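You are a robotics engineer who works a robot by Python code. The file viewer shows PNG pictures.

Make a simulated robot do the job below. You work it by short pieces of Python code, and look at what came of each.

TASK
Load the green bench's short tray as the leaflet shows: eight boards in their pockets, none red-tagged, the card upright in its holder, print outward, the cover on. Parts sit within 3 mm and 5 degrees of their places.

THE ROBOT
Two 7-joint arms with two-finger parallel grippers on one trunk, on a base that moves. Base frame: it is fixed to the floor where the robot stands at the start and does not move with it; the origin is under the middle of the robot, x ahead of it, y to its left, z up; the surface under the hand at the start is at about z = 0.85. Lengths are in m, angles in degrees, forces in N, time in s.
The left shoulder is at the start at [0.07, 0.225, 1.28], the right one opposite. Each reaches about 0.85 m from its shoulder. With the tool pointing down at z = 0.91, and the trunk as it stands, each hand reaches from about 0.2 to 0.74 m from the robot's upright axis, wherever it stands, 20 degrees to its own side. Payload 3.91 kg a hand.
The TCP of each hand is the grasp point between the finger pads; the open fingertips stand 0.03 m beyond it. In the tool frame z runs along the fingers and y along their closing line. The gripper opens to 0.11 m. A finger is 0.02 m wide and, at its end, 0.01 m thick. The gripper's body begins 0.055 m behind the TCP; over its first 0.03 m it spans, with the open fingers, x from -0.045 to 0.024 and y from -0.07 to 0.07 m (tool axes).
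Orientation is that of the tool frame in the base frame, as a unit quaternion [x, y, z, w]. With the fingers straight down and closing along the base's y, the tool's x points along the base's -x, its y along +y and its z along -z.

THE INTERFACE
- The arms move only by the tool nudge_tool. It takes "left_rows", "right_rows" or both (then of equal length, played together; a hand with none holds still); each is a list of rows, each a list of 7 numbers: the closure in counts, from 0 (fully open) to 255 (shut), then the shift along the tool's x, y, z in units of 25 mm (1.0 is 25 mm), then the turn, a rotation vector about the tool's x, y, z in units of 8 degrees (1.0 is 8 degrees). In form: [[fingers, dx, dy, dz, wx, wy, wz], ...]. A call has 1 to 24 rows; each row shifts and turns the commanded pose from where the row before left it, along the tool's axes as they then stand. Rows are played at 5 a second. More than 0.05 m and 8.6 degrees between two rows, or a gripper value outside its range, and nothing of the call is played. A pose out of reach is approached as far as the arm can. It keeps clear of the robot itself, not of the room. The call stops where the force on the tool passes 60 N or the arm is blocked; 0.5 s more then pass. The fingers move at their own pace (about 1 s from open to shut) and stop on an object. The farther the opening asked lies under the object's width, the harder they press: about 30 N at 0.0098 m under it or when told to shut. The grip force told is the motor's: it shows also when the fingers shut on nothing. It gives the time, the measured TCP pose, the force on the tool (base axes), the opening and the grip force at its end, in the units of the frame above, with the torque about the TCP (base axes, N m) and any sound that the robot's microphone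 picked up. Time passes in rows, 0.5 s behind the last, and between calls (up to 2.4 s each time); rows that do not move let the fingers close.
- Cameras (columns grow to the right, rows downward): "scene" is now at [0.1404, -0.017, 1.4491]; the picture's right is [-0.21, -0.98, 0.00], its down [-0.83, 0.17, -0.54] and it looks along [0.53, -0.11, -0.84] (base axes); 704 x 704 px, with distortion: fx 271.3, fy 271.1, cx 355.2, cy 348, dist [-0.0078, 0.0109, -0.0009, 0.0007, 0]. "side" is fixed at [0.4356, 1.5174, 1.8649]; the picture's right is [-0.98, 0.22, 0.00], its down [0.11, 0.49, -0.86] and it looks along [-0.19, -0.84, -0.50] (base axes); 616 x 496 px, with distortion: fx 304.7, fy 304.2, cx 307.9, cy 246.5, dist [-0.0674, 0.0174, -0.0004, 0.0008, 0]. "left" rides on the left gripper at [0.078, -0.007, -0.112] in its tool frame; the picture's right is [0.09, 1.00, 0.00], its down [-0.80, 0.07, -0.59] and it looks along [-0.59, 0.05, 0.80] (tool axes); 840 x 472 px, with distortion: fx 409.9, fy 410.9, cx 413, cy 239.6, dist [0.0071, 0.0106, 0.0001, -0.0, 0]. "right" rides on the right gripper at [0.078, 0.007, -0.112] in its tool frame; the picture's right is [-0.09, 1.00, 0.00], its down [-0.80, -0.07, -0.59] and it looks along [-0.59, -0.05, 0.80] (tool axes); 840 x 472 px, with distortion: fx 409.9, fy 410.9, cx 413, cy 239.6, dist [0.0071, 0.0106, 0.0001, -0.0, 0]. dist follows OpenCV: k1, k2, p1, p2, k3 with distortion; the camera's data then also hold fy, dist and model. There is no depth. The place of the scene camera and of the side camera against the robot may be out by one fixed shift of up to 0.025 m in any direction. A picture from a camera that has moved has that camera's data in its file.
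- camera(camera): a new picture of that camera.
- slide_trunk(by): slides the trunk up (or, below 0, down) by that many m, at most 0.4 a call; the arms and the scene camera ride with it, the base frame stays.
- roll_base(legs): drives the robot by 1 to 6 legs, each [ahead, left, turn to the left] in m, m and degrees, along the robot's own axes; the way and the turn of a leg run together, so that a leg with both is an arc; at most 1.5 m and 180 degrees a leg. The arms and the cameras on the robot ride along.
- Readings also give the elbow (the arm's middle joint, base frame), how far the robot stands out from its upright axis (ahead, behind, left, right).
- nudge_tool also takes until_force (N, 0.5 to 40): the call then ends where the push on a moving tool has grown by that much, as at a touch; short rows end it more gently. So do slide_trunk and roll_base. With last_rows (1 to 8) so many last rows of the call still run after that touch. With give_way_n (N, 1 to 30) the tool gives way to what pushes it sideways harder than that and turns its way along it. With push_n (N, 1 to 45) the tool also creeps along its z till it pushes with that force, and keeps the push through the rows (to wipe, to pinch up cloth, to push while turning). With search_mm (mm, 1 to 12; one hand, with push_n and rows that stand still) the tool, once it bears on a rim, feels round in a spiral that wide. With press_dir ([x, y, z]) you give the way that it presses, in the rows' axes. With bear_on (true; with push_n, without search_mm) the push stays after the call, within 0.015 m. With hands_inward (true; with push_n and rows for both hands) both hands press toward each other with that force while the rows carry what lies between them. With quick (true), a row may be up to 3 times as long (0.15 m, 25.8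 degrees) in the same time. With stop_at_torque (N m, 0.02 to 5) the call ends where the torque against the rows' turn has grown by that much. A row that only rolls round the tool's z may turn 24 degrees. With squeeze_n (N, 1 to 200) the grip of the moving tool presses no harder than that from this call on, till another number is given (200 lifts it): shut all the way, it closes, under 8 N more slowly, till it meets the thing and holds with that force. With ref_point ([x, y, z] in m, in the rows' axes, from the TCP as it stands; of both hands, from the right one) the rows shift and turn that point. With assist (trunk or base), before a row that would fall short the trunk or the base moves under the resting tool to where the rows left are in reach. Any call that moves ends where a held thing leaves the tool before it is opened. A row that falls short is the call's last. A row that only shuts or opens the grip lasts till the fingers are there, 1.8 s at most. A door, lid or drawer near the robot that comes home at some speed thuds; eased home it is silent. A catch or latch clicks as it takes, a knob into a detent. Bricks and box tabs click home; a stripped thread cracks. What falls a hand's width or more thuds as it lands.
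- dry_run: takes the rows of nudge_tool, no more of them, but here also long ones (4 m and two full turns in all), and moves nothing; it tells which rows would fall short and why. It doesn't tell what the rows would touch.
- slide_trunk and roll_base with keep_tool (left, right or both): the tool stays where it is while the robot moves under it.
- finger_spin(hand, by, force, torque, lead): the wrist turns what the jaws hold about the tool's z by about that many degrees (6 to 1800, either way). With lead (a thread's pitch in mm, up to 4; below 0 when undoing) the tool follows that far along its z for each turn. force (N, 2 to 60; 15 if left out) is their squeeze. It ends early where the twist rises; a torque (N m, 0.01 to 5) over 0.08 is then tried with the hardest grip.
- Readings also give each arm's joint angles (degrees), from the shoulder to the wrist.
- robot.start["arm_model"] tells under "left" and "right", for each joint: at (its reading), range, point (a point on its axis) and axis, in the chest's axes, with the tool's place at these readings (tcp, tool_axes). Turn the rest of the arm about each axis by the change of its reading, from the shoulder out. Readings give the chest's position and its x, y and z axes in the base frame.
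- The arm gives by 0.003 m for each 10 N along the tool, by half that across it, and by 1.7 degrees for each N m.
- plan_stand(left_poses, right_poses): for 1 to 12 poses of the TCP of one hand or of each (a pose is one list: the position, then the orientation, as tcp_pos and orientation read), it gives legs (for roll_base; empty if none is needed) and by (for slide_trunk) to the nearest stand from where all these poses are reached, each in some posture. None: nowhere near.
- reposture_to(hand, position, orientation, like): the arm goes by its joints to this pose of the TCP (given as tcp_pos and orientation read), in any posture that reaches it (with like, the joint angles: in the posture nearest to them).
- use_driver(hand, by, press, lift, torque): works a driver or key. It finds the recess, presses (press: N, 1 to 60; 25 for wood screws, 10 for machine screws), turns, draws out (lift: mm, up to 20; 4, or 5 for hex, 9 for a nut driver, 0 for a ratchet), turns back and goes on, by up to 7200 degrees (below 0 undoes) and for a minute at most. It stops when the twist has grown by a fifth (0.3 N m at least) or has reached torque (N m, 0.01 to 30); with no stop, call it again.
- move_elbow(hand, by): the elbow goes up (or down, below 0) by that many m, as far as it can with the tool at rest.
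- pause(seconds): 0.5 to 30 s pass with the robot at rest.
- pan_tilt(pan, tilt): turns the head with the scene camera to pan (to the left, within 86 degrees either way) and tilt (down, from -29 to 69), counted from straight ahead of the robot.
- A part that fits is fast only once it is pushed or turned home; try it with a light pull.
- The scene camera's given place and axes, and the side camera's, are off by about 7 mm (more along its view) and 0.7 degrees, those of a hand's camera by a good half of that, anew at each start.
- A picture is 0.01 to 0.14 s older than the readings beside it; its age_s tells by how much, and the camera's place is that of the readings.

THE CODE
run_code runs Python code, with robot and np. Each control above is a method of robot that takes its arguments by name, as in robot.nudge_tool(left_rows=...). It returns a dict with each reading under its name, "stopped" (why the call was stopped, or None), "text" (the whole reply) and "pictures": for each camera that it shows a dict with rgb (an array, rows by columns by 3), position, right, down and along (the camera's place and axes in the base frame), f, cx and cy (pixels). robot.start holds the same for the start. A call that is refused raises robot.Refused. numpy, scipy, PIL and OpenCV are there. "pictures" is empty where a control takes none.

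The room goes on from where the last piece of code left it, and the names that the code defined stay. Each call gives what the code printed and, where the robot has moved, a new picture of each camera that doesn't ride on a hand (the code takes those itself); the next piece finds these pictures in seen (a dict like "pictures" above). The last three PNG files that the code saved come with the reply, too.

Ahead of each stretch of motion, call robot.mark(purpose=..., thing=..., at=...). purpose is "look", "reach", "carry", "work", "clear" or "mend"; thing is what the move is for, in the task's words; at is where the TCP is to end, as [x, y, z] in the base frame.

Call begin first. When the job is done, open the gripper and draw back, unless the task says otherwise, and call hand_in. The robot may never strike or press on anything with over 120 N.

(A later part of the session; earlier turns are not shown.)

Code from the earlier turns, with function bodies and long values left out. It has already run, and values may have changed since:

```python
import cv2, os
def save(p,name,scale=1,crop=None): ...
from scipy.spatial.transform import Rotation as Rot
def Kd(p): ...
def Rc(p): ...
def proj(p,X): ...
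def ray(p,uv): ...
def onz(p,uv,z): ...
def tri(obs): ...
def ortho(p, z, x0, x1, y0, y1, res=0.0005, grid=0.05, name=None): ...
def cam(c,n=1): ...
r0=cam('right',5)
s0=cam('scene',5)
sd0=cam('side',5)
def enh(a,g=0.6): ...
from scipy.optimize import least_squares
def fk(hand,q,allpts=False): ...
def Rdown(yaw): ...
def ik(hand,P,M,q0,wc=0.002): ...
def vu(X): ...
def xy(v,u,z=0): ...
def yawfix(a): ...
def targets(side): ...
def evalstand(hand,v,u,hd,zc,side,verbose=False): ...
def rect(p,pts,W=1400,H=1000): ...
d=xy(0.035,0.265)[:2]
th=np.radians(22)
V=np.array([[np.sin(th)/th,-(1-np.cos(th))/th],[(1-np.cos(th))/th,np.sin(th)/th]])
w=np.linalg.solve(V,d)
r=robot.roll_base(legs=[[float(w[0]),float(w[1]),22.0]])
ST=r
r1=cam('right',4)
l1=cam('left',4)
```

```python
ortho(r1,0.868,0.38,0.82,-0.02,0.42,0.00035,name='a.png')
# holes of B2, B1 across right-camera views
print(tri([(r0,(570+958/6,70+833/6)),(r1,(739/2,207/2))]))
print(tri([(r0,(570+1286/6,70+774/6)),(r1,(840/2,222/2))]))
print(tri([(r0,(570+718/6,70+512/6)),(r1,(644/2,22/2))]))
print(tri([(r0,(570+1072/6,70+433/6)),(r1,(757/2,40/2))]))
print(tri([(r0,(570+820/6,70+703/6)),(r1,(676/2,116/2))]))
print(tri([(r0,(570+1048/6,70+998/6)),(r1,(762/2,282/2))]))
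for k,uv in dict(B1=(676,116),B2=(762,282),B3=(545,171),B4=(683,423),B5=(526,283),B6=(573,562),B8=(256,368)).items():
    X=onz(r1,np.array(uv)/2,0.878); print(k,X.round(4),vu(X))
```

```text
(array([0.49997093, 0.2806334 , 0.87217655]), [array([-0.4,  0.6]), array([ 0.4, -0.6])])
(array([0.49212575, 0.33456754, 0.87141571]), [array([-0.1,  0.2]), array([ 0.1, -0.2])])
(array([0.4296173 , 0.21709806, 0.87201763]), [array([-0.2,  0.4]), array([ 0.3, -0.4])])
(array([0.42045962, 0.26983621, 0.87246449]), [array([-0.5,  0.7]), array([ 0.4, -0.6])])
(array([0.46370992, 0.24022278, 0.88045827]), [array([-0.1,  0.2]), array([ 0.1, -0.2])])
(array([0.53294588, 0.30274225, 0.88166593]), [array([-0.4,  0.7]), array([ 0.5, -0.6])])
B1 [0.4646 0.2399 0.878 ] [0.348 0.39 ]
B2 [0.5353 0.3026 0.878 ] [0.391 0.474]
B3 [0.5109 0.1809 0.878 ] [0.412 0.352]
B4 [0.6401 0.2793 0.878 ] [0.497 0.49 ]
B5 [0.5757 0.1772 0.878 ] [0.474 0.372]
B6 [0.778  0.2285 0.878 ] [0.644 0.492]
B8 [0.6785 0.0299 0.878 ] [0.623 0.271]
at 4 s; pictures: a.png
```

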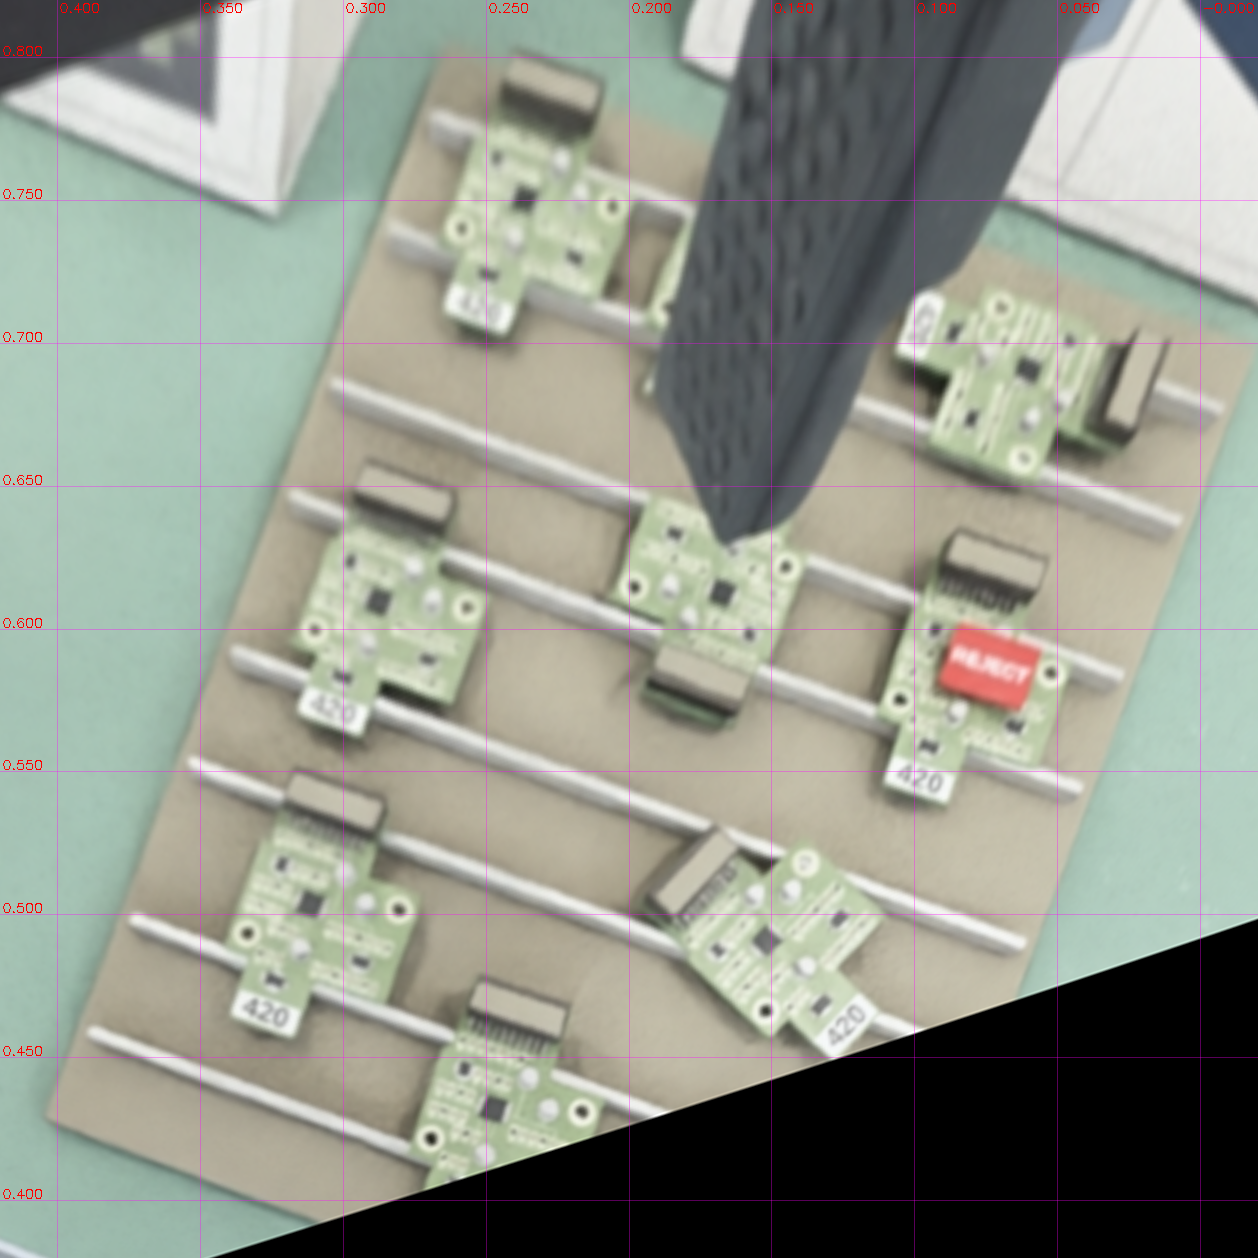

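```python
from scipy.spatial.transform import Slerp
from scipy.ndimage import gaussian_filter1d
CMD={'P':np.array(ST['right_tcp_pos'],float),'R':Rot.from_quat(ST['right_orientation']).as_matrix(),'yaw':22.5,'g':0.0}
LOG=[]
def cnt(w): return float(np.clip(255*(1-w/0.11),0,255))
def yaw_of(R): return np.degrees(np.arctan2(-R[1,0],-R[0,0]))
def rows_from(poses,grips,P0=None,R0=None):
    P=CMD['P'].copy() if P0 is None else P0; R=CMD['R'].copy() if R0 is None else R0; rows=[]
    for (Pn,Rn),g in zip(poses,grips):
        d=R.T@(Pn-P)/0.025; w=np.degrees(Rot.from_matrix(R.T@Rn).as_rotvec())/8
        rows.append([float(round(g,1))]+[float(x) for x in d]+[float(x) for x in w]); P,R=Pn,Rn
    return rows
def plan(wps,step=0.04,rstep=8.3,blend=0.02,ease=True,nmin=2):
    # wps: list of (P, yaw, grip counts); rounded corners, eased ends
    pts=[np.r_[CMD['P'],CMD['yaw'],CMD['g']]]+[np.r_[np.array(p,float),y,g] for p,y,g in wps]
    pts=np.array(pts)
    def metric(D): return np.maximum(np.linalg.norm(D[:,:3],axis=1)/step,np.abs(D[:,3])/rstep)
    s=np.r_[0,np.cumsum(np.maximum(metric(np.diff(pts,axis=0)),1e-3))]
    ss=np.linspace(0,s[-1],2000); D=np.stack([np.interp(ss,s,pts[:,i]) for i in range(5)],1)
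    if len(wps)>1 and blend>0:
        sig=blend/step/(ss[1]-ss[0])*0.5; k=min(int(4*sig)+1,1998)
        E=np.r_[2*D[0]-D[k:0:-1],D,2*D[-1]-D[-2:-k-2:-1]]
        D=gaussian_filter1d(E,sig,axis=0,mode='nearest')[k:k+2000]; D[0]=pts[0]; D[-1]=pts[-1]
    s2=np.r_[0,np.cumsum(metric(np.diff(D,axis=0))+1e-9)]; L=s2[-1]
    n=nmin
    while True:
        wts=np.ones(n)
        if ease and n>=4: wts[0]=0.6; wts[-1]=0.35; wts[-2]=0.7
        elif ease and n>=2: wts[-1]=0.6
        if wts.sum()>=L: break
        n+=1
    c=np.cumsum(wts)/wts.sum()*L
    return np.stack([np.interp(c,s2,D[:,i]) for i in range(5)],1)
TILT=np.eye(3)
def torows(Q): return rows_from([(q[:3],Rdown(q[3])@TILT) for q in Q],Q[:,4])
def brief(r):
    print('t',r['time'],'stop',r['stopped'],'tcp',r['right_tcp_pos'],'q',r['right_orientation'],'F',r['right_wrist_force'],'w',r['right_width'],'gf',r['right_grasp_force'],'J',r['right_joint angles'])
    extra=[l for l in r['text'].split('\n') if not any(l.startswith(k) for k in ('time','left_','right_','trunk','robot x','stands','chest','head'))]
    if extra: print('   ',extra)
def run(Q,**kw):
    global ST
    rows=torows(Q)
    for i in range(0,len(rows),24):
        r=robot.nudge_tool(right_rows=rows[i:i+24],**kw); ST=r; LOG.append({k:v for k,v in r.items() if k!='pictures'})
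        if r['stopped']:
            CMD['P']=np.array(r['right_tcp_pos'],float); CMD['R']=Rot.from_quat(r['right_orientation']).as_matrix()
            y=yaw_of(CMD['R']); ref=Q[min(i+23,len(Q)-1),3]; CMD['yaw']=ref+yawfix(y-ref); CMD['g']=Q[min(i+23,len(Q)-1),4]
            break
        q=Q[min(i+23,len(Q)-1)]; CMD.update(P=q[:3].copy(),R=Rdown(q[3])@TILT,yaw=q[3],g=q[4])
    brief(r); return r
def dry(Q):
    rows=torows(Q); print(len(rows),'rows;',robot.dry_run(right_rows=rows[:24])['text'])
Q=plan([((0.464,0.240,0.975),-109,cnt(0.022))])
print(Q.round(3)); dry(Q)
```

```text
[[   0.427    0.301    1.192   17.761    7.351]
 [   0.429    0.297    1.179    9.863   19.604]
 [   0.431    0.294    1.165    1.965   31.856]
 [   0.434    0.29     1.152   -5.932   44.108]
 [   0.436    0.286    1.138  -13.83    56.36 ]
 [   0.438    0.282    1.125  -21.728   68.613]
 [   0.441    0.278    1.111  -29.626   80.865]
 [   0.443    0.275    1.097  -37.524   93.117]
 [   0.445    0.271    1.084  -45.422  105.369]
 [   0.448    0.267    1.07   -53.32   117.622]
 [   0.45     0.263    1.057  -61.218  129.874]
 [   0.452    0.259    1.043  -69.116  142.126]
 [   0.455    0.255    1.03   -77.014  154.378]
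 [   0.457    0.252    1.016  -84.911  166.631]
 [   0.459    0.248    1.003  -92.809  178.883]
 [   0.462    0.244    0.989 -100.707  191.135]
 [   0.463    0.241    0.98  -106.236  199.712]
 [   0.464    0.24     0.975 -109.     204.   ]]
18 rows; every row is in reach
at 4 s; pictures: scene, side
```

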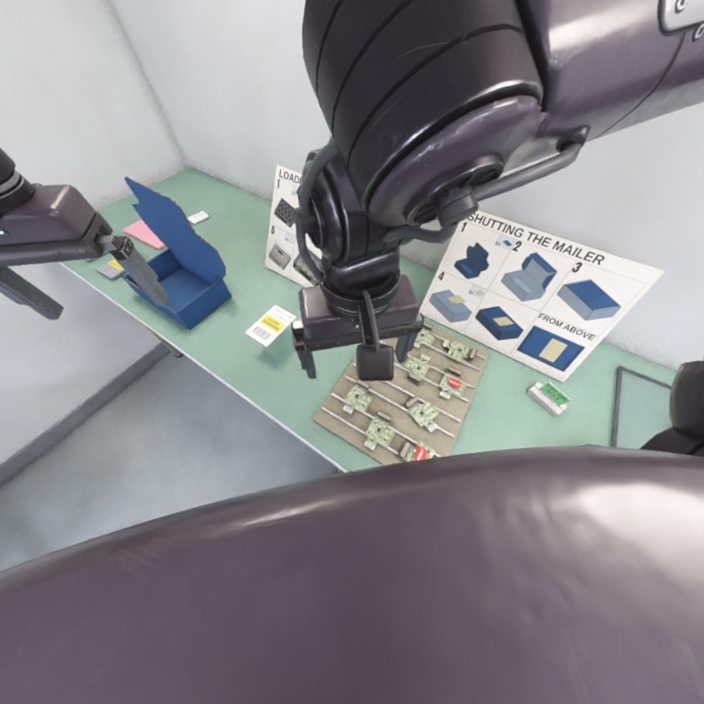

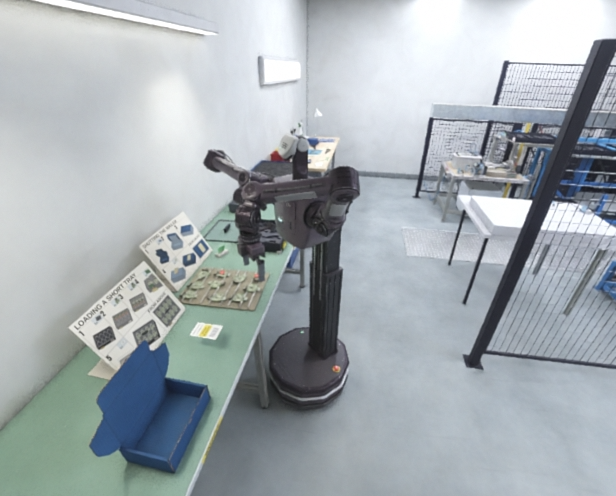

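```python
robot.mark(purpose='reach',thing='board 1',at=[0.464,0.240,0.905])
r=run(Q)
PICS={'r0':r0,'r1':r1}; POSE={'r0':robot.start,'r1':None}
def snap(name,n=4):
    p=cam('right',n); p['tcp']=np.array(ST['right_tcp_pos']); p['quat']=np.array(ST['right_orientation']); p['cmdP']=CMD['P'].copy(); p['cmdR']=CMD['R'].copy(); p['w']=ST['right_width']; PICS[name]=p; return p
p=snap('h1'); save(p,'a.png',2)
print({k:v for k,v in p.items() if k!='rgb'})
ortho(p,0.872,0.38,0.50,0.18,0.30,0.0001,grid=0.01,name='b.png')
```

```text
t 8.4 stop None tcp [0.4616, 0.2371, 0.975] q [0.813, 0.582, 0.001, 0.0] F [0.0, 0.2, -0.5] w 0.0216 gf 0.0 J [99.4, 36.3, -121.2, 130.1, -65.3, -10.5, -49.2]
    ["right joints allow a turn about the tool's z of: [220.0, -130.0]"]
{'position': array([0.4943, 0.3102, 1.0854]), 'right': array([ 0.9143, -0.4051,  0.0028]), 'down': array([-0.3276, -0.7352,  0.5934]), 'along': array([-0.2383, -0.5434, -0.8049]), 'f': 409.9, 'cx': 413.0, 'cy': 239.6, 'fy': 410.9, 'dist': array([ 0.0071,  0.0106,  0.0001, -0.    ,  0.    ]), 'model': 'radial', 'age_s': 0.023, 'tcp': array([0.4616, 0.2371, 0.975 ]), 'quat': array([0.813, 0.582, 0.001, 0.   ]), 'cmdP': array([0.464, 0.24 , 0.975]), 'cmdR': array([[ 0.32556815,  0.94551858,  0.        ],
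       [ 0.94551858, -0.32556815,  0.        ],
       [ 0.        ,  0.        , -1.        ]]), 'w': 0.0216}
at 8 s; pictures: scene, side, a.png, b.png
```

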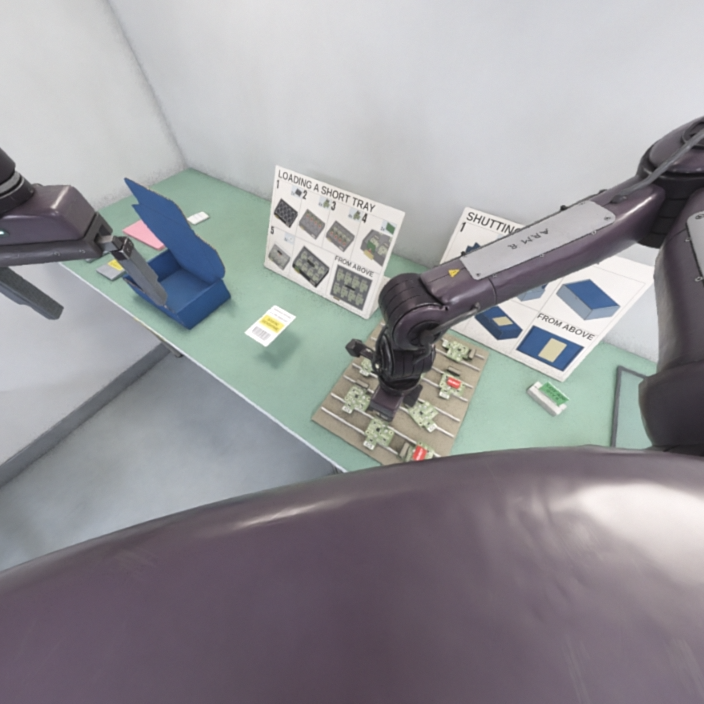

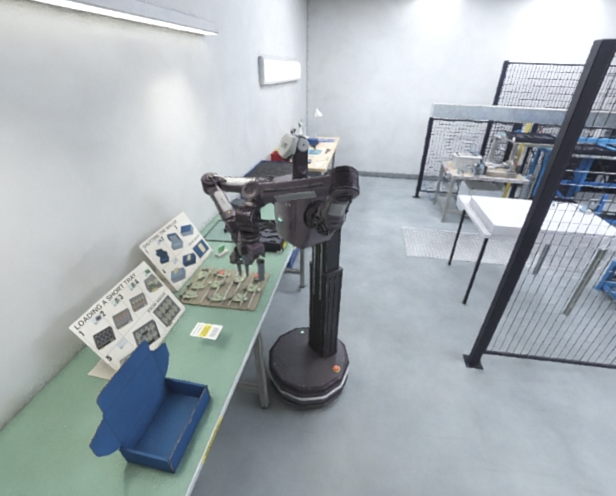

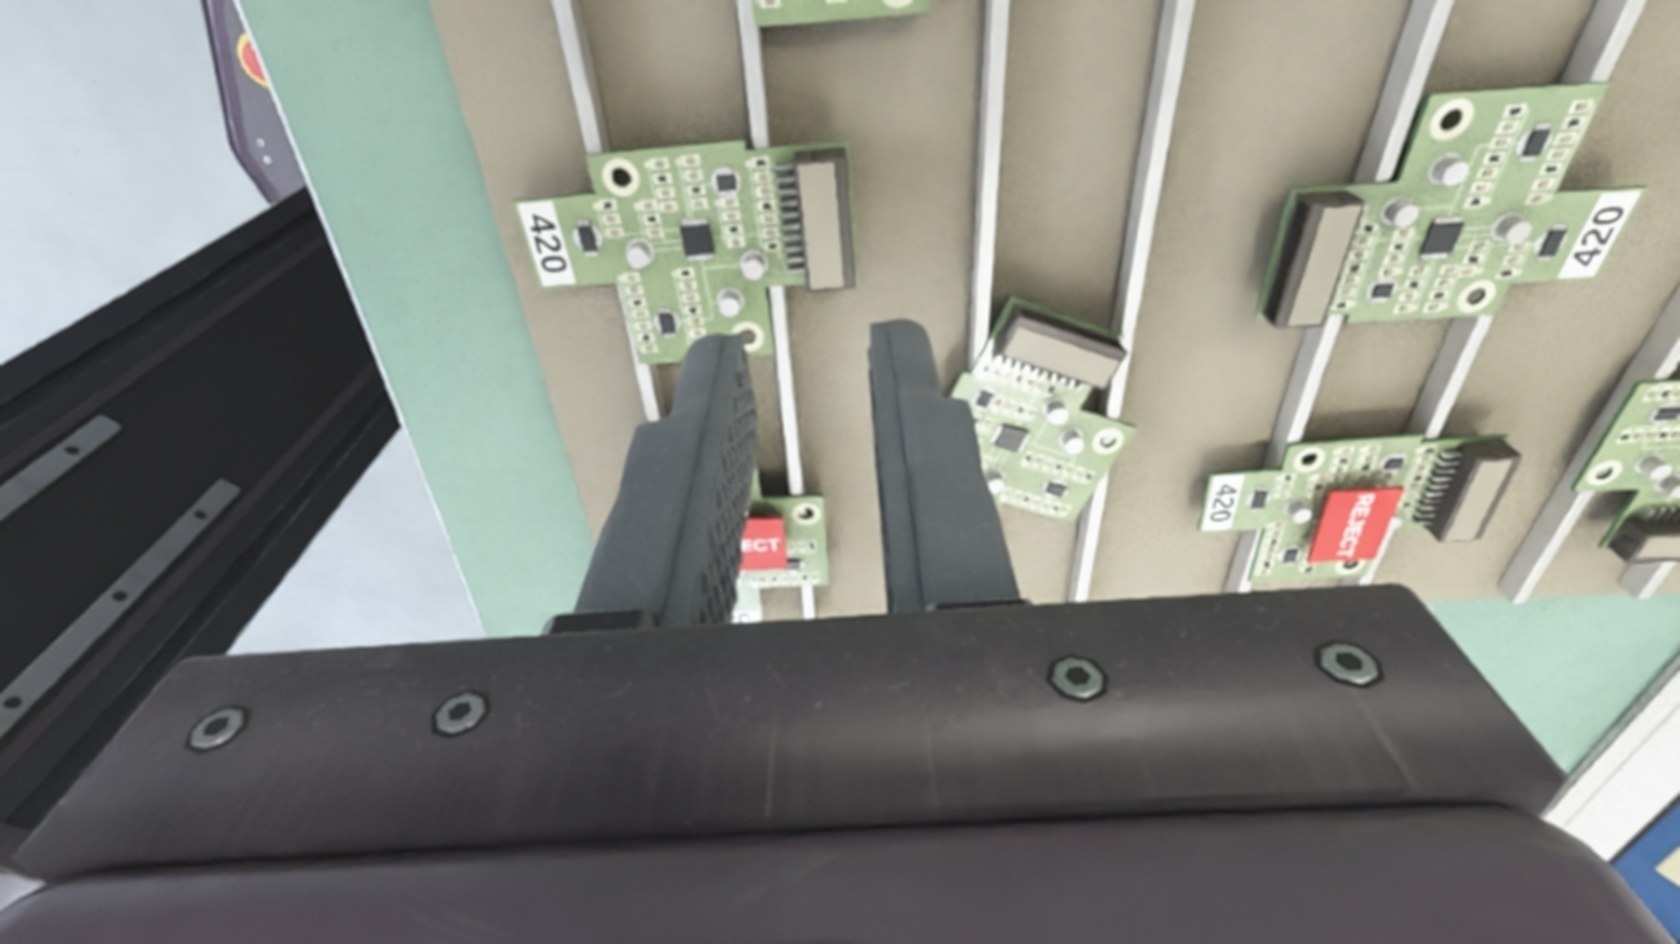

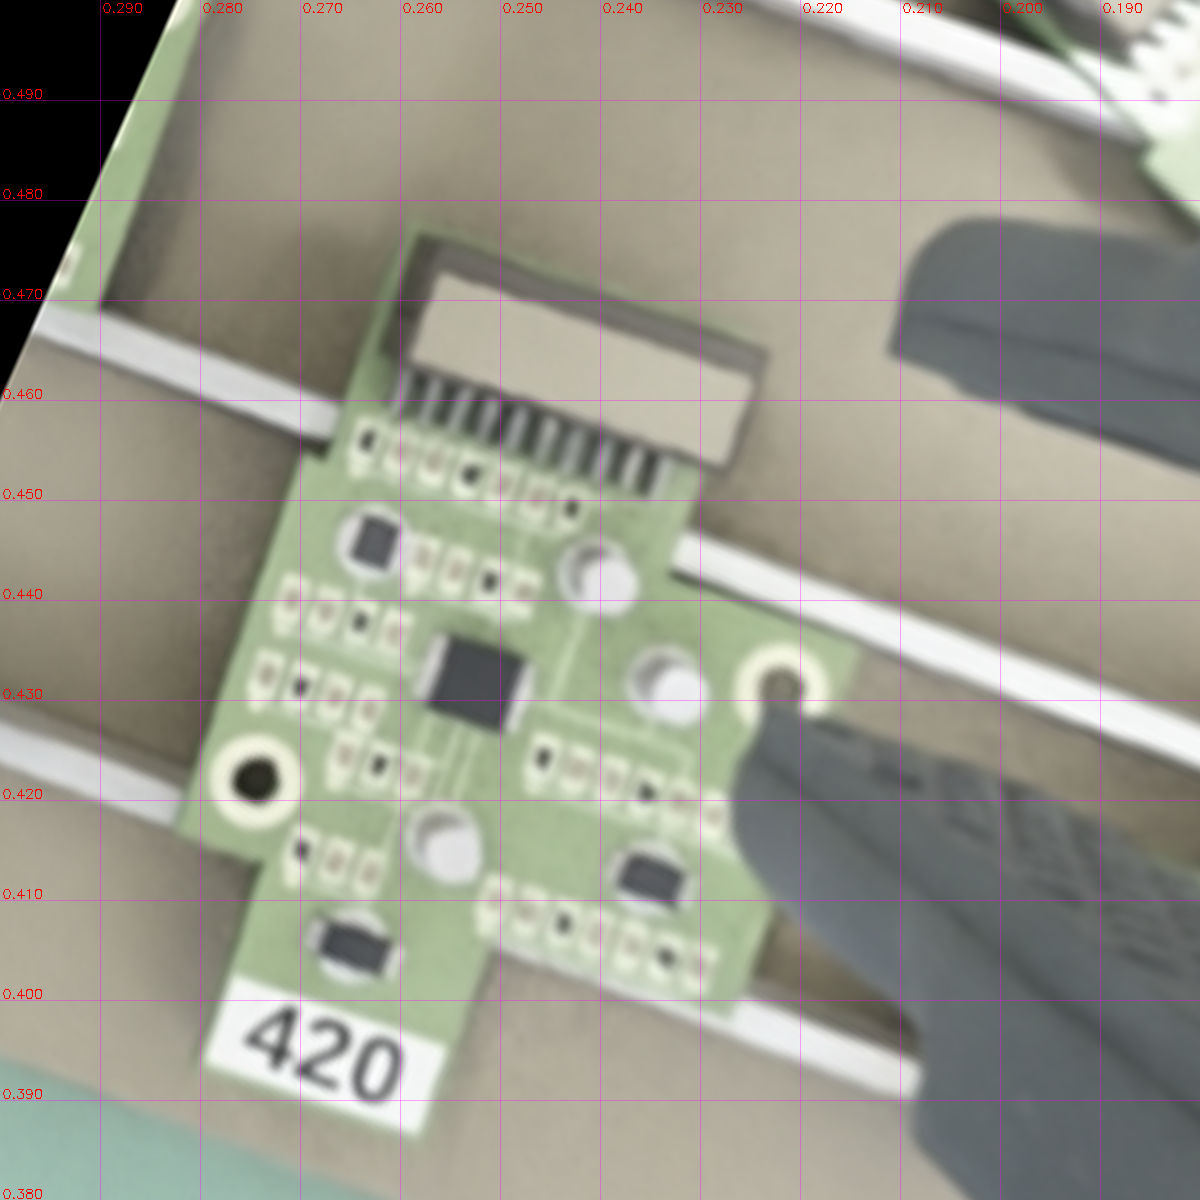

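```python
print(ST['chest position'],ST['robot x, y, heading'])
def frame(x,y,z,yaw):
    T=np.eye(4); T[:3,:3]=Rot.from_euler('z',yaw,degrees=True).as_matrix(); T[:3,3]=[x,y,z]; return T
def lortho(p,T,a0,a1,b0,b1,res,h=0.0,retuv=False,img=None):
    As=a1-res*np.arange(int(round((a1-a0)/res))+1); Bs=b1-res*np.arange(int(round((b1-b0)/res))+1)
    AA,BB=np.meshgrid(As,Bs,indexing='ij')
    X=np.stack([AA,BB,np.full_like(AA,h)],-1)@T[:3,:3].T+T[:3,3]
    uv=proj(p,X).astype(np.float32)
    im=cv2.remap(np.ascontiguousarray(p['rgb'] if img is None else img),uv[...,0],uv[...,1],cv2.INTER_CUBIC)
    return (im,uv) if retuv else im
def lgrid(im,a0,a1,b0,b1,res,grid=0.01):
    im=im.copy(); ov=im.copy()
    for g in np.arange(np.ceil(a0/grid-1e-6),np.floor(a1/grid+1e-6)+1)*grid:
        r=int(round((a1-g)/res)); cv2.line(ov,(0,r),(im.shape[1],r),(255,0,255),1)
    for g in np.arange(np.ceil(b0/grid-1e-6),np.floor(b1/grid+1e-6)+1)*grid:
        c=int(round((b1-g)/res)); cv2.line(ov,(c,0),(c,im.shape[0]),(255,0,255),1)
    im=cv2.addWeighted(ov,0.3,im,0.7,0)
    for g in np.arange(np.ceil(a0/grid-1e-6),np.floor(a1/grid+1e-6)+1)*grid:
        cv2.putText(im,'%d'%round(g*1000),(2,int(round((a1-g)/res))-2),0,0.45,(255,0,0),1)
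    for g in np.arange(np.ceil(b0/grid-1e-6),np.floor(b1/grid+1e-6)+1)*grid:
        cv2.putText(im,'%d'%round(g*1000),(int(round((b1-g)/res))+2,12),0,0.45,(255,0,0),1)
    return im
box=(-0.09,0.015,-0.045,0.03)
h1=PICS['h1']
TB1=frame(0.4645,0.2450,0.872,-18.3)
im1=lgrid(lortho(h1,TB1,*box,0.0001),*box,0.0001)
TB5=frame(0.5745,0.1810,0.872,160)
im2=lgrid(lortho(h1,TB5,*box,0.0001),*box,0.0001)
save(np.hstack([im1,im2]),'a.png')
save(h1,'b.png',8,(320,140,520,330))
save(r1,'c.png',8,(520,130,680,260))
```

```text
[0.1277, 0.2407, 1.3298] [0.1239, 0.2387, 22.7]
at 8 s; pictures: a.png, b.png, c.png
```

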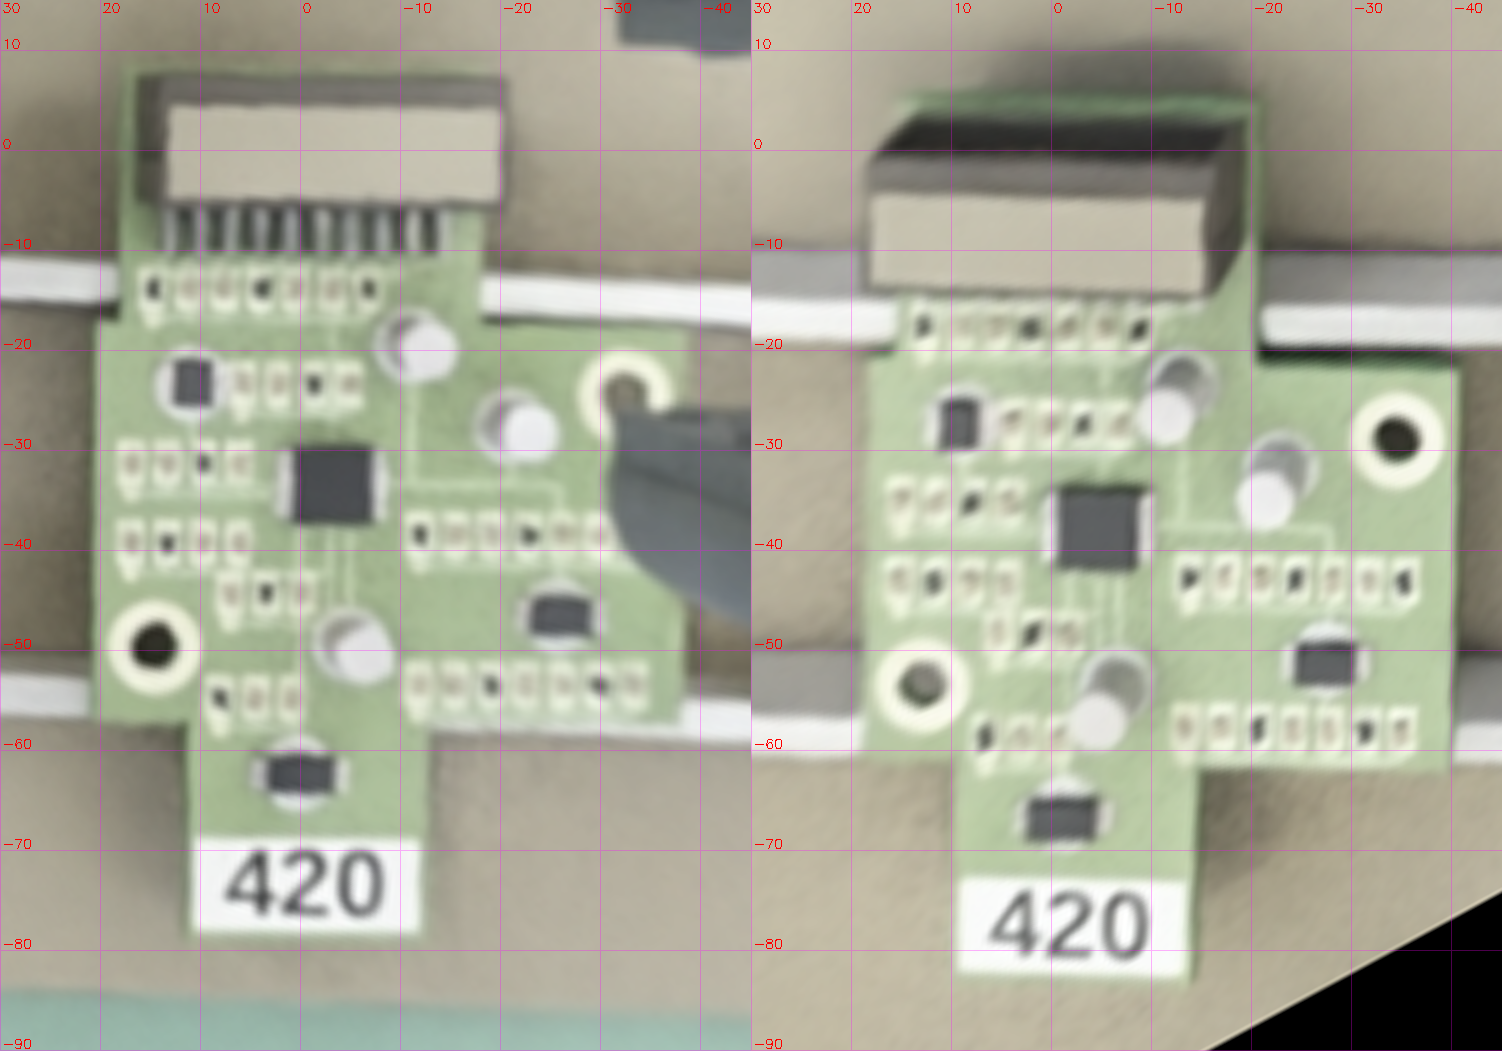

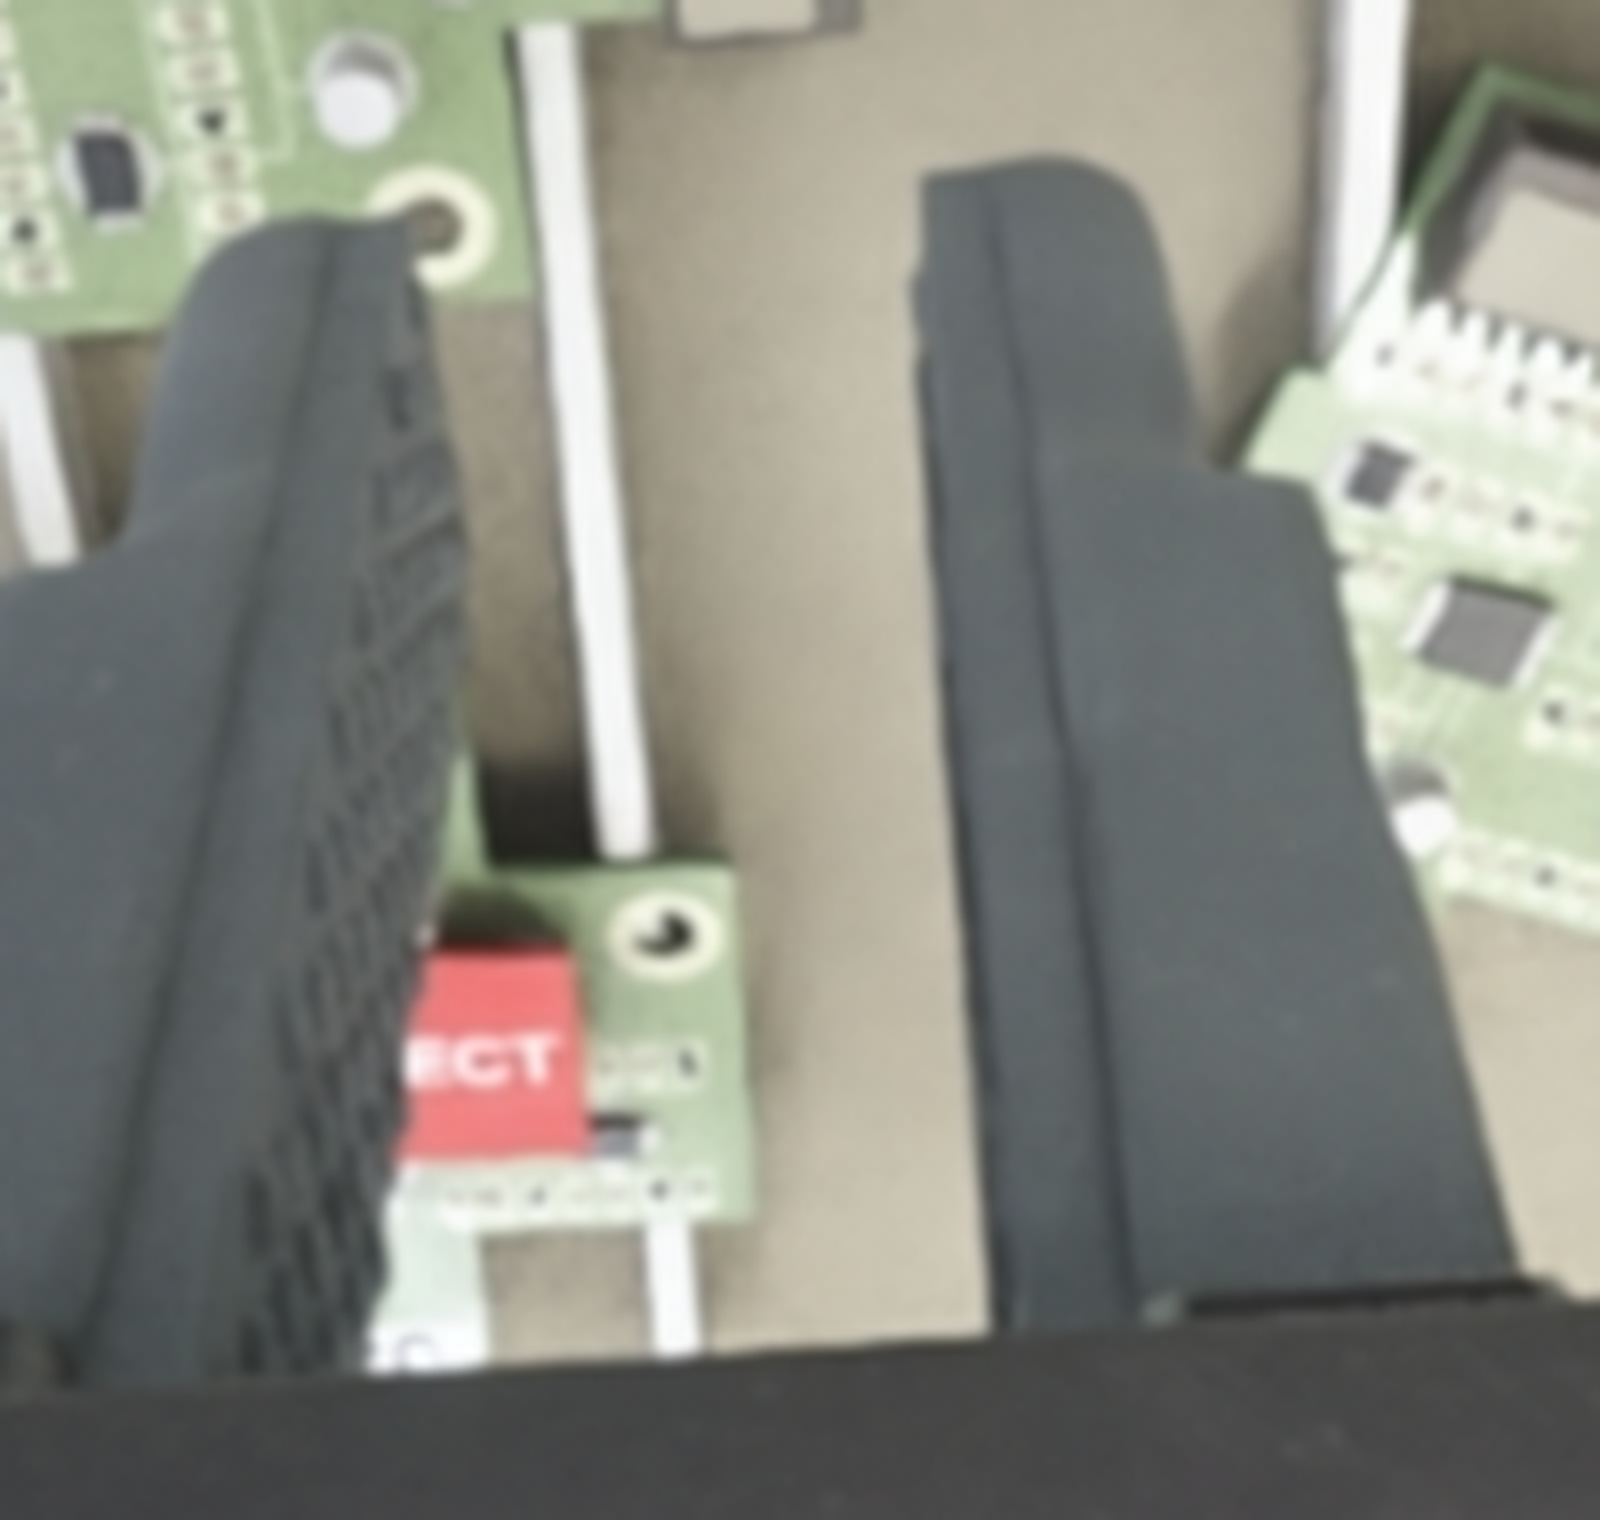

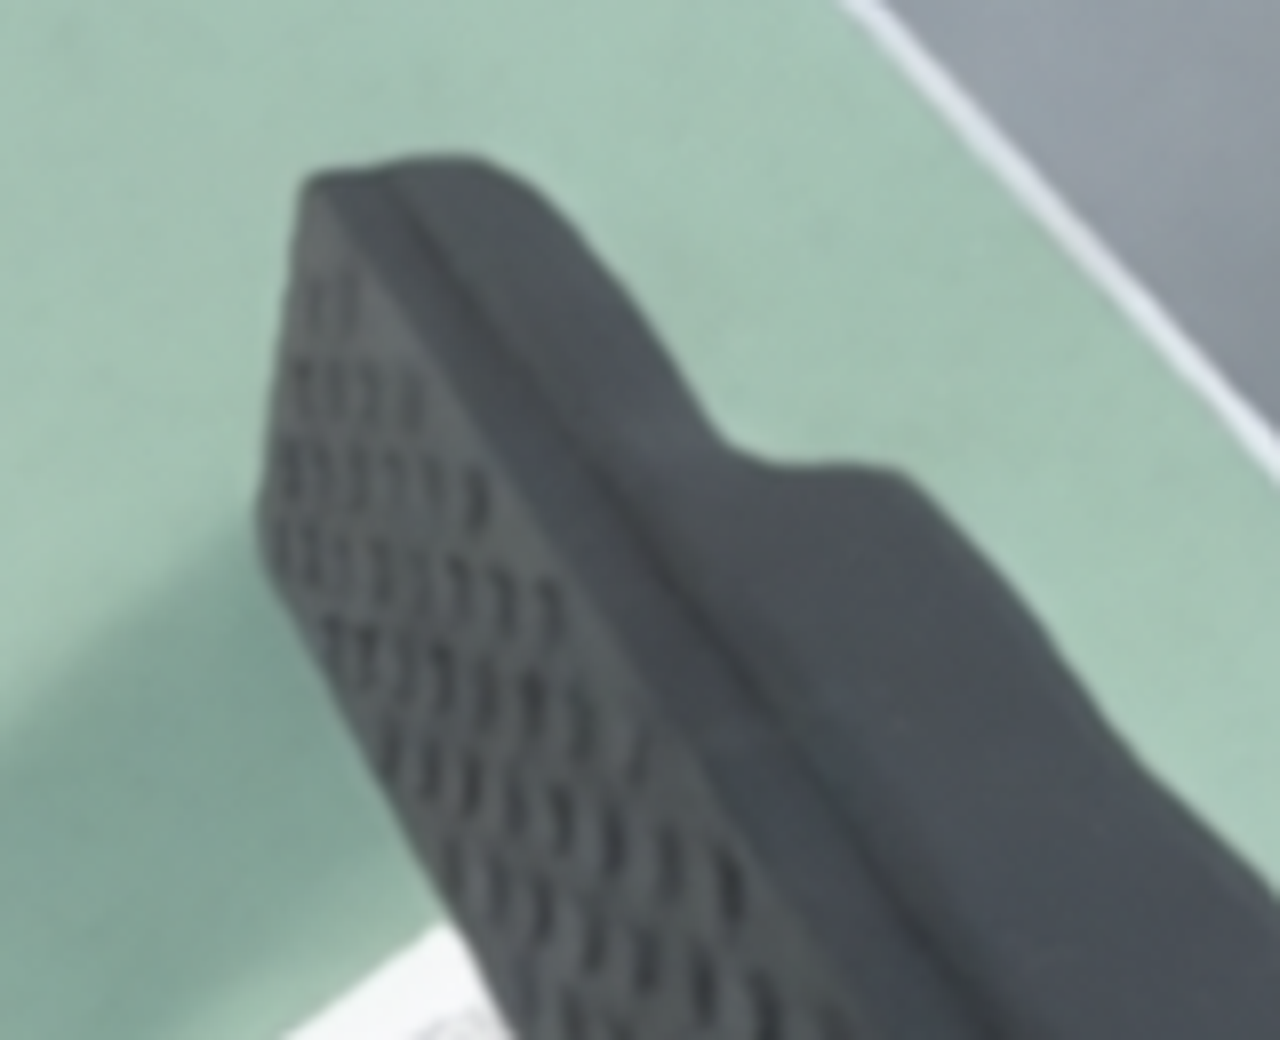

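```python
RES=0.0002; TBOX=(-0.090,0.014,-0.046,0.030)
def gray(im): 
    im=im.astype(np.float32); return 0.45*im[...,0]+0.1*im[...,1]+0.45*im[...,2]
def ab2px(a,b,box=TBOX,res=RES): return np.array([(box[3]-b)/res,(box[1]-a)/res])
def px2ab(x,y,box=TBOX,res=RES): return np.array([box[1]-y*res,box[3]-x*res])
TB1=TB1@frame(0.001,0,0,0)
tA=lortho(h1,TB1,*TBOX,RES)
TB5b=TB5@frame(-0.0029,-0.0018,0,0); tB=lortho(h1,TB5b,*TBOX,RES)
m=np.zeros(tA.shape[:2],np.uint8)
def fillr(m,a0,a1,b0,b1,v):
    p=ab2px(a1,b1).round().astype(int); q=ab2px(a0,b0).round().astype(int); m[p[1]:q[1]+1,p[0]:q[0]+1]=v
def fillc(m,a,b,r,v): cv2.circle(m,tuple(int(x) for x in ab2px(a,b).round()),int(r/RES),v,-1)
fillr(m,-0.058,-0.019,-0.0375,0.020,1); fillr(m,-0.0795,-0.058,-0.012,0.0105,1); fillr(m,-0.019,-0.012,-0.017,0.017,1)
for a,b in [(-0.0207,-0.011),(-0.029,-0.021),(-0.0508,-0.005)]: fillc(m,a,b,0.0065,0)
for a,b in [(-0.0507,0.0146),(-0.0257,-0.0324)]: fillc(m,a,b,0.0026,0)
TMASK=m.copy()
m2=m.copy(); fillr(m2,-0.052,-0.024,-0.046,-0.029,0); fillr(m2,-0.014,0.0,-0.02,0.02,0)
Wm=np.eye(3,dtype=np.float32)
cc,Wm=cv2.findTransformECC(gray(tB),gray(tA),Wm,cv2.MOTION_HOMOGRAPHY,(3,200,1e-7),m2*255,5); print(cc,Wm)
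tBw=cv2.warpPerspective(tB,Wm,tA.shape[1::-1],flags=cv2.INTER_CUBIC)
mm=np.zeros(m.shape,np.float32); fillr(mm,-0.054,-0.018,-0.046,-0.0275,1); mm=cv2.GaussianBlur(mm,(0,0),2)[...,None]
TEMPL=(tA*(1-mm)+tBw*mm).astype(np.uint8); TG=gray(TEMPL)
FEAT=np.array([(-50.7,14.6),(-25.7,-32.4),(-16,10),(-16,-1),(-24.5,1),(-24.3,10.8),(-32.5,12),(-40.3,11.5),(-45.5,4),(-56,4.5),(-39.7,-16),(-39.7,-29),(-54,-17),(-54,-29),(-34.5,-3.2),(-47.7,-26),(-63.5,0),(-74,4),(-74,-5.5)])*1e-3
def subpk(S):
    _,mx,_,(x,y)=cv2.minMaxLoc(S); dx=dy=0
    if 0<x<S.shape[1]-1 and 0<y<S.shape[0]-1:
        dx=(S[y,x-1]-S[y,x+1])/(2*(S[y,x-1]-2*S[y,x]+S[y,x+1])+1e-12); dy=(S[y-1,x]-S[y+1,x])/(2*(S[y-1,x]-2*S[y,x]+S[y+1,x])+1e-12)
    else: mx=-1
    return mx,x+dx,y+dy
def hp(g,s=14): return g-cv2.GaussianBlur(g,(0,0),s)
def blurT(p,T):
    d=np.linalg.norm(T[:3,3]-p['position']); s=np.sqrt(max((1.25*d/410)**2-(1.25*0.22/410)**2,0))/RES
    return cv2.GaussianBlur(TG,(0,0),s) if s>0.3 else TG
def coarse(p,T,ang=6,sr=0.010):
    tg=hp(blurT(p,T))[::2,::2]; mk=TMASK[::2,::2].astype(np.float32); best=(-9,)
    bx=(TBOX[0]-sr,TBOX[1]+sr,TBOX[2]-sr,TBOX[3]+sr)
    for da in np.arange(-ang,ang+.1,1.5):
        T2=T@frame(-0.04,0,0,da)@frame(0.04,0,0,0)
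        g=hp(gray(lortho(p,T2,*bx,RES*2)),7)
        S=cv2.matchTemplate(g,tg,cv2.TM_CCOEFF_NORMED,mask=mk); S=np.nan_to_num(S,nan=-1,posinf=-1,neginf=-1)
        mx,x,y=subpk(S)
        if mx>best[0]: best=(mx,T2@frame(sr-y*RES*2,sr-x*RES*2,0,0))
    return best
def feats(p,T,thr=0.75,sr=8,hw=24):
    im,uv=lortho(p,T,*TBOX,RES,retuv=True); g=gray(im); tg=blurT(p,T); out=[]
    for i,(a,b) in enumerate(FEAT):
        x,y=ab2px(a,b).round().astype(int); mk=TMASK[y-hw:y+hw+1,x-hw:x+hw+1].astype(np.float32)
        u=uv[y-hw:y+hw+1,x-hw:x+hw+1]
        if u[...,0].min()<1 or u[...,1].min()<1 or u[...,0].max()>838 or u[...,1].max()>470: continue
        S=cv2.matchTemplate(g[y-hw-sr:y+hw+sr+1,x-hw-sr:x+hw+sr+1],tg[y-hw:y+hw+1,x-hw:x+hw+1],cv2.TM_CCOEFF_NORMED,mask=mk)
        mx,dx,dy=subpk(np.nan_to_num(S,nan=-1,posinf=-1,neginf=-1))
        if mx<thr: continue
        X=T[:3,:3]@np.array([a-(dy-sr)*RES,b-(dx-sr)*RES,0])+T[:3,3]
        out.append((i,proj(p,X),mx))
    return out
SC=1.0
def fpts(T,idx,sc=None): return np.c_[FEAT[idx]*(SC if sc is None else sc),np.zeros(len(idx))]@T[:3,:3].T+T[:3,3]
def yawT(T): return np.degrees(np.arctan2(T[1,0],T[0,0]))
def fitboard(p,T,freez=False,docoarse=True,ang=6,sr=0.010):
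    sc0=None
    if docoarse: sc0,T=coarse(p,T,ang,sr)
    for it in range(2):
        F=feats(p,T)
        if len(F)<4: return None,F,None
        idx=[f[0] for f in F]; uv=np.array([f[1] for f in F])
        def res(x): return (proj(p,fpts(T@frame(x[0]/1e3,x[1]/1e3,x[3]/1e3 if freez else 0,x[2]),idx))-uv).ravel()
        s=least_squares(res,np.zeros(4),loss='soft_l1',f_scale=0.4); x=s.x
        T=T@frame(x[0]/1e3,x[1]/1e3,x[3]/1e3 if freez else 0,x[2])
    return T,feats(p,T),np.sqrt(np.mean(s.fun**2))
init=dict(B1=(0.4646,0.242,-18.3),B2=(0.534,0.304,-21),B3=(0.510,0.182,48),B4=(0.639,0.280,-20),B5=(0.574,0.179,160),B6=(0.776,0.229,-20),B7=(0.747,0.155,-20),B8=(0.678,0.031,-110),R1=(0.398,0.188,72),R2=(0.612,0.078,-20))
OBS={}; BT={}
for nm in ('r0','r1','h1'):
    p=PICS[nm]
    for k,(x,y,a) in init.items():
        T0=frame(x,y,0.872,a); c=proj(p,fpts(T0,[14]))[0]
        if not(0<c[0]<840 and -20<c[1]<320): continue
        try: T,F,e=fitboard(p,T0)
        except Exception as ex: print(nm,k,'fail',ex); continue
        if T is None: print(nm,k,'none',len(F)); continue
        print(nm,k,T[:3,3].round(4),round(yawT(T),2),len(F),round(e,2)); 
        if len(F)>=7: OBS[(nm,k)]=F; BT[k]=T
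save(TEMPL,'a.png',2)
```

```text
0.9448804988054471 [[ 1.0057411e+00  4.6499646e-03 -9.5249844e-01]
 [-3.4640406e-03  9.9229211e-01  1.5498607e+00]
 [ 3.9185179e-05 -1.8254532e-05  1.0000000e+00]]
r0 B1 [0.4636 0.241  0.872 ] -17.23 8 0.31
r0 B2 [0.5342 0.3036 0.872 ] -18.74 12 0.43
r0 B3 none 1
r0 B4 [0.6393 0.2806 0.872 ] -17.94 4 0.37
r0 B5 none 0
r0 R1 [0.3953 0.1862 0.872 ] 69.65 10 0.46
r0 R2 [0.6159 0.077  0.872 ] -17.45 10 0.34
r1 B1 [0.4647 0.2398 0.872 ] -18.26 10 0.18
r1 B2 [0.5355 0.303  0.872 ] -18.93 18 0.27
r1 B3 [0.5103 0.1806 0.872 ] 47.35 15 0.41
r1 B4 [0.6403 0.279  0.872 ] -19.41 15 0.27
r1 B5 [0.577  0.1781 0.872 ] 158.84 13 0.25
r1 B6 [0.7799 0.2287 0.872 ] -19.08 15 0.32
r1 B7 none 0
r1 B8 [0.6801 0.0284 0.872 ] -108.42 11 0.44
r1 R2 [0.6172 0.0772 0.872 ] -17.85 9 0.48
h1 B1 [0.4654 0.2447 0.872 ] -18.29 17 0.06
h1 B3 [0.5113 0.185  0.872 ] 46.81 9 0.18
h1 B5 [0.5782 0.182  0.872 ] 159.28 19 0.26
h1 R1 [0.3982 0.1917 0.872 ] 69.0 5 0.34
h1 R2 [0.6178 0.0818 0.872 ] -17.76 7 0.24
at 8 s; pictures: a.png
```

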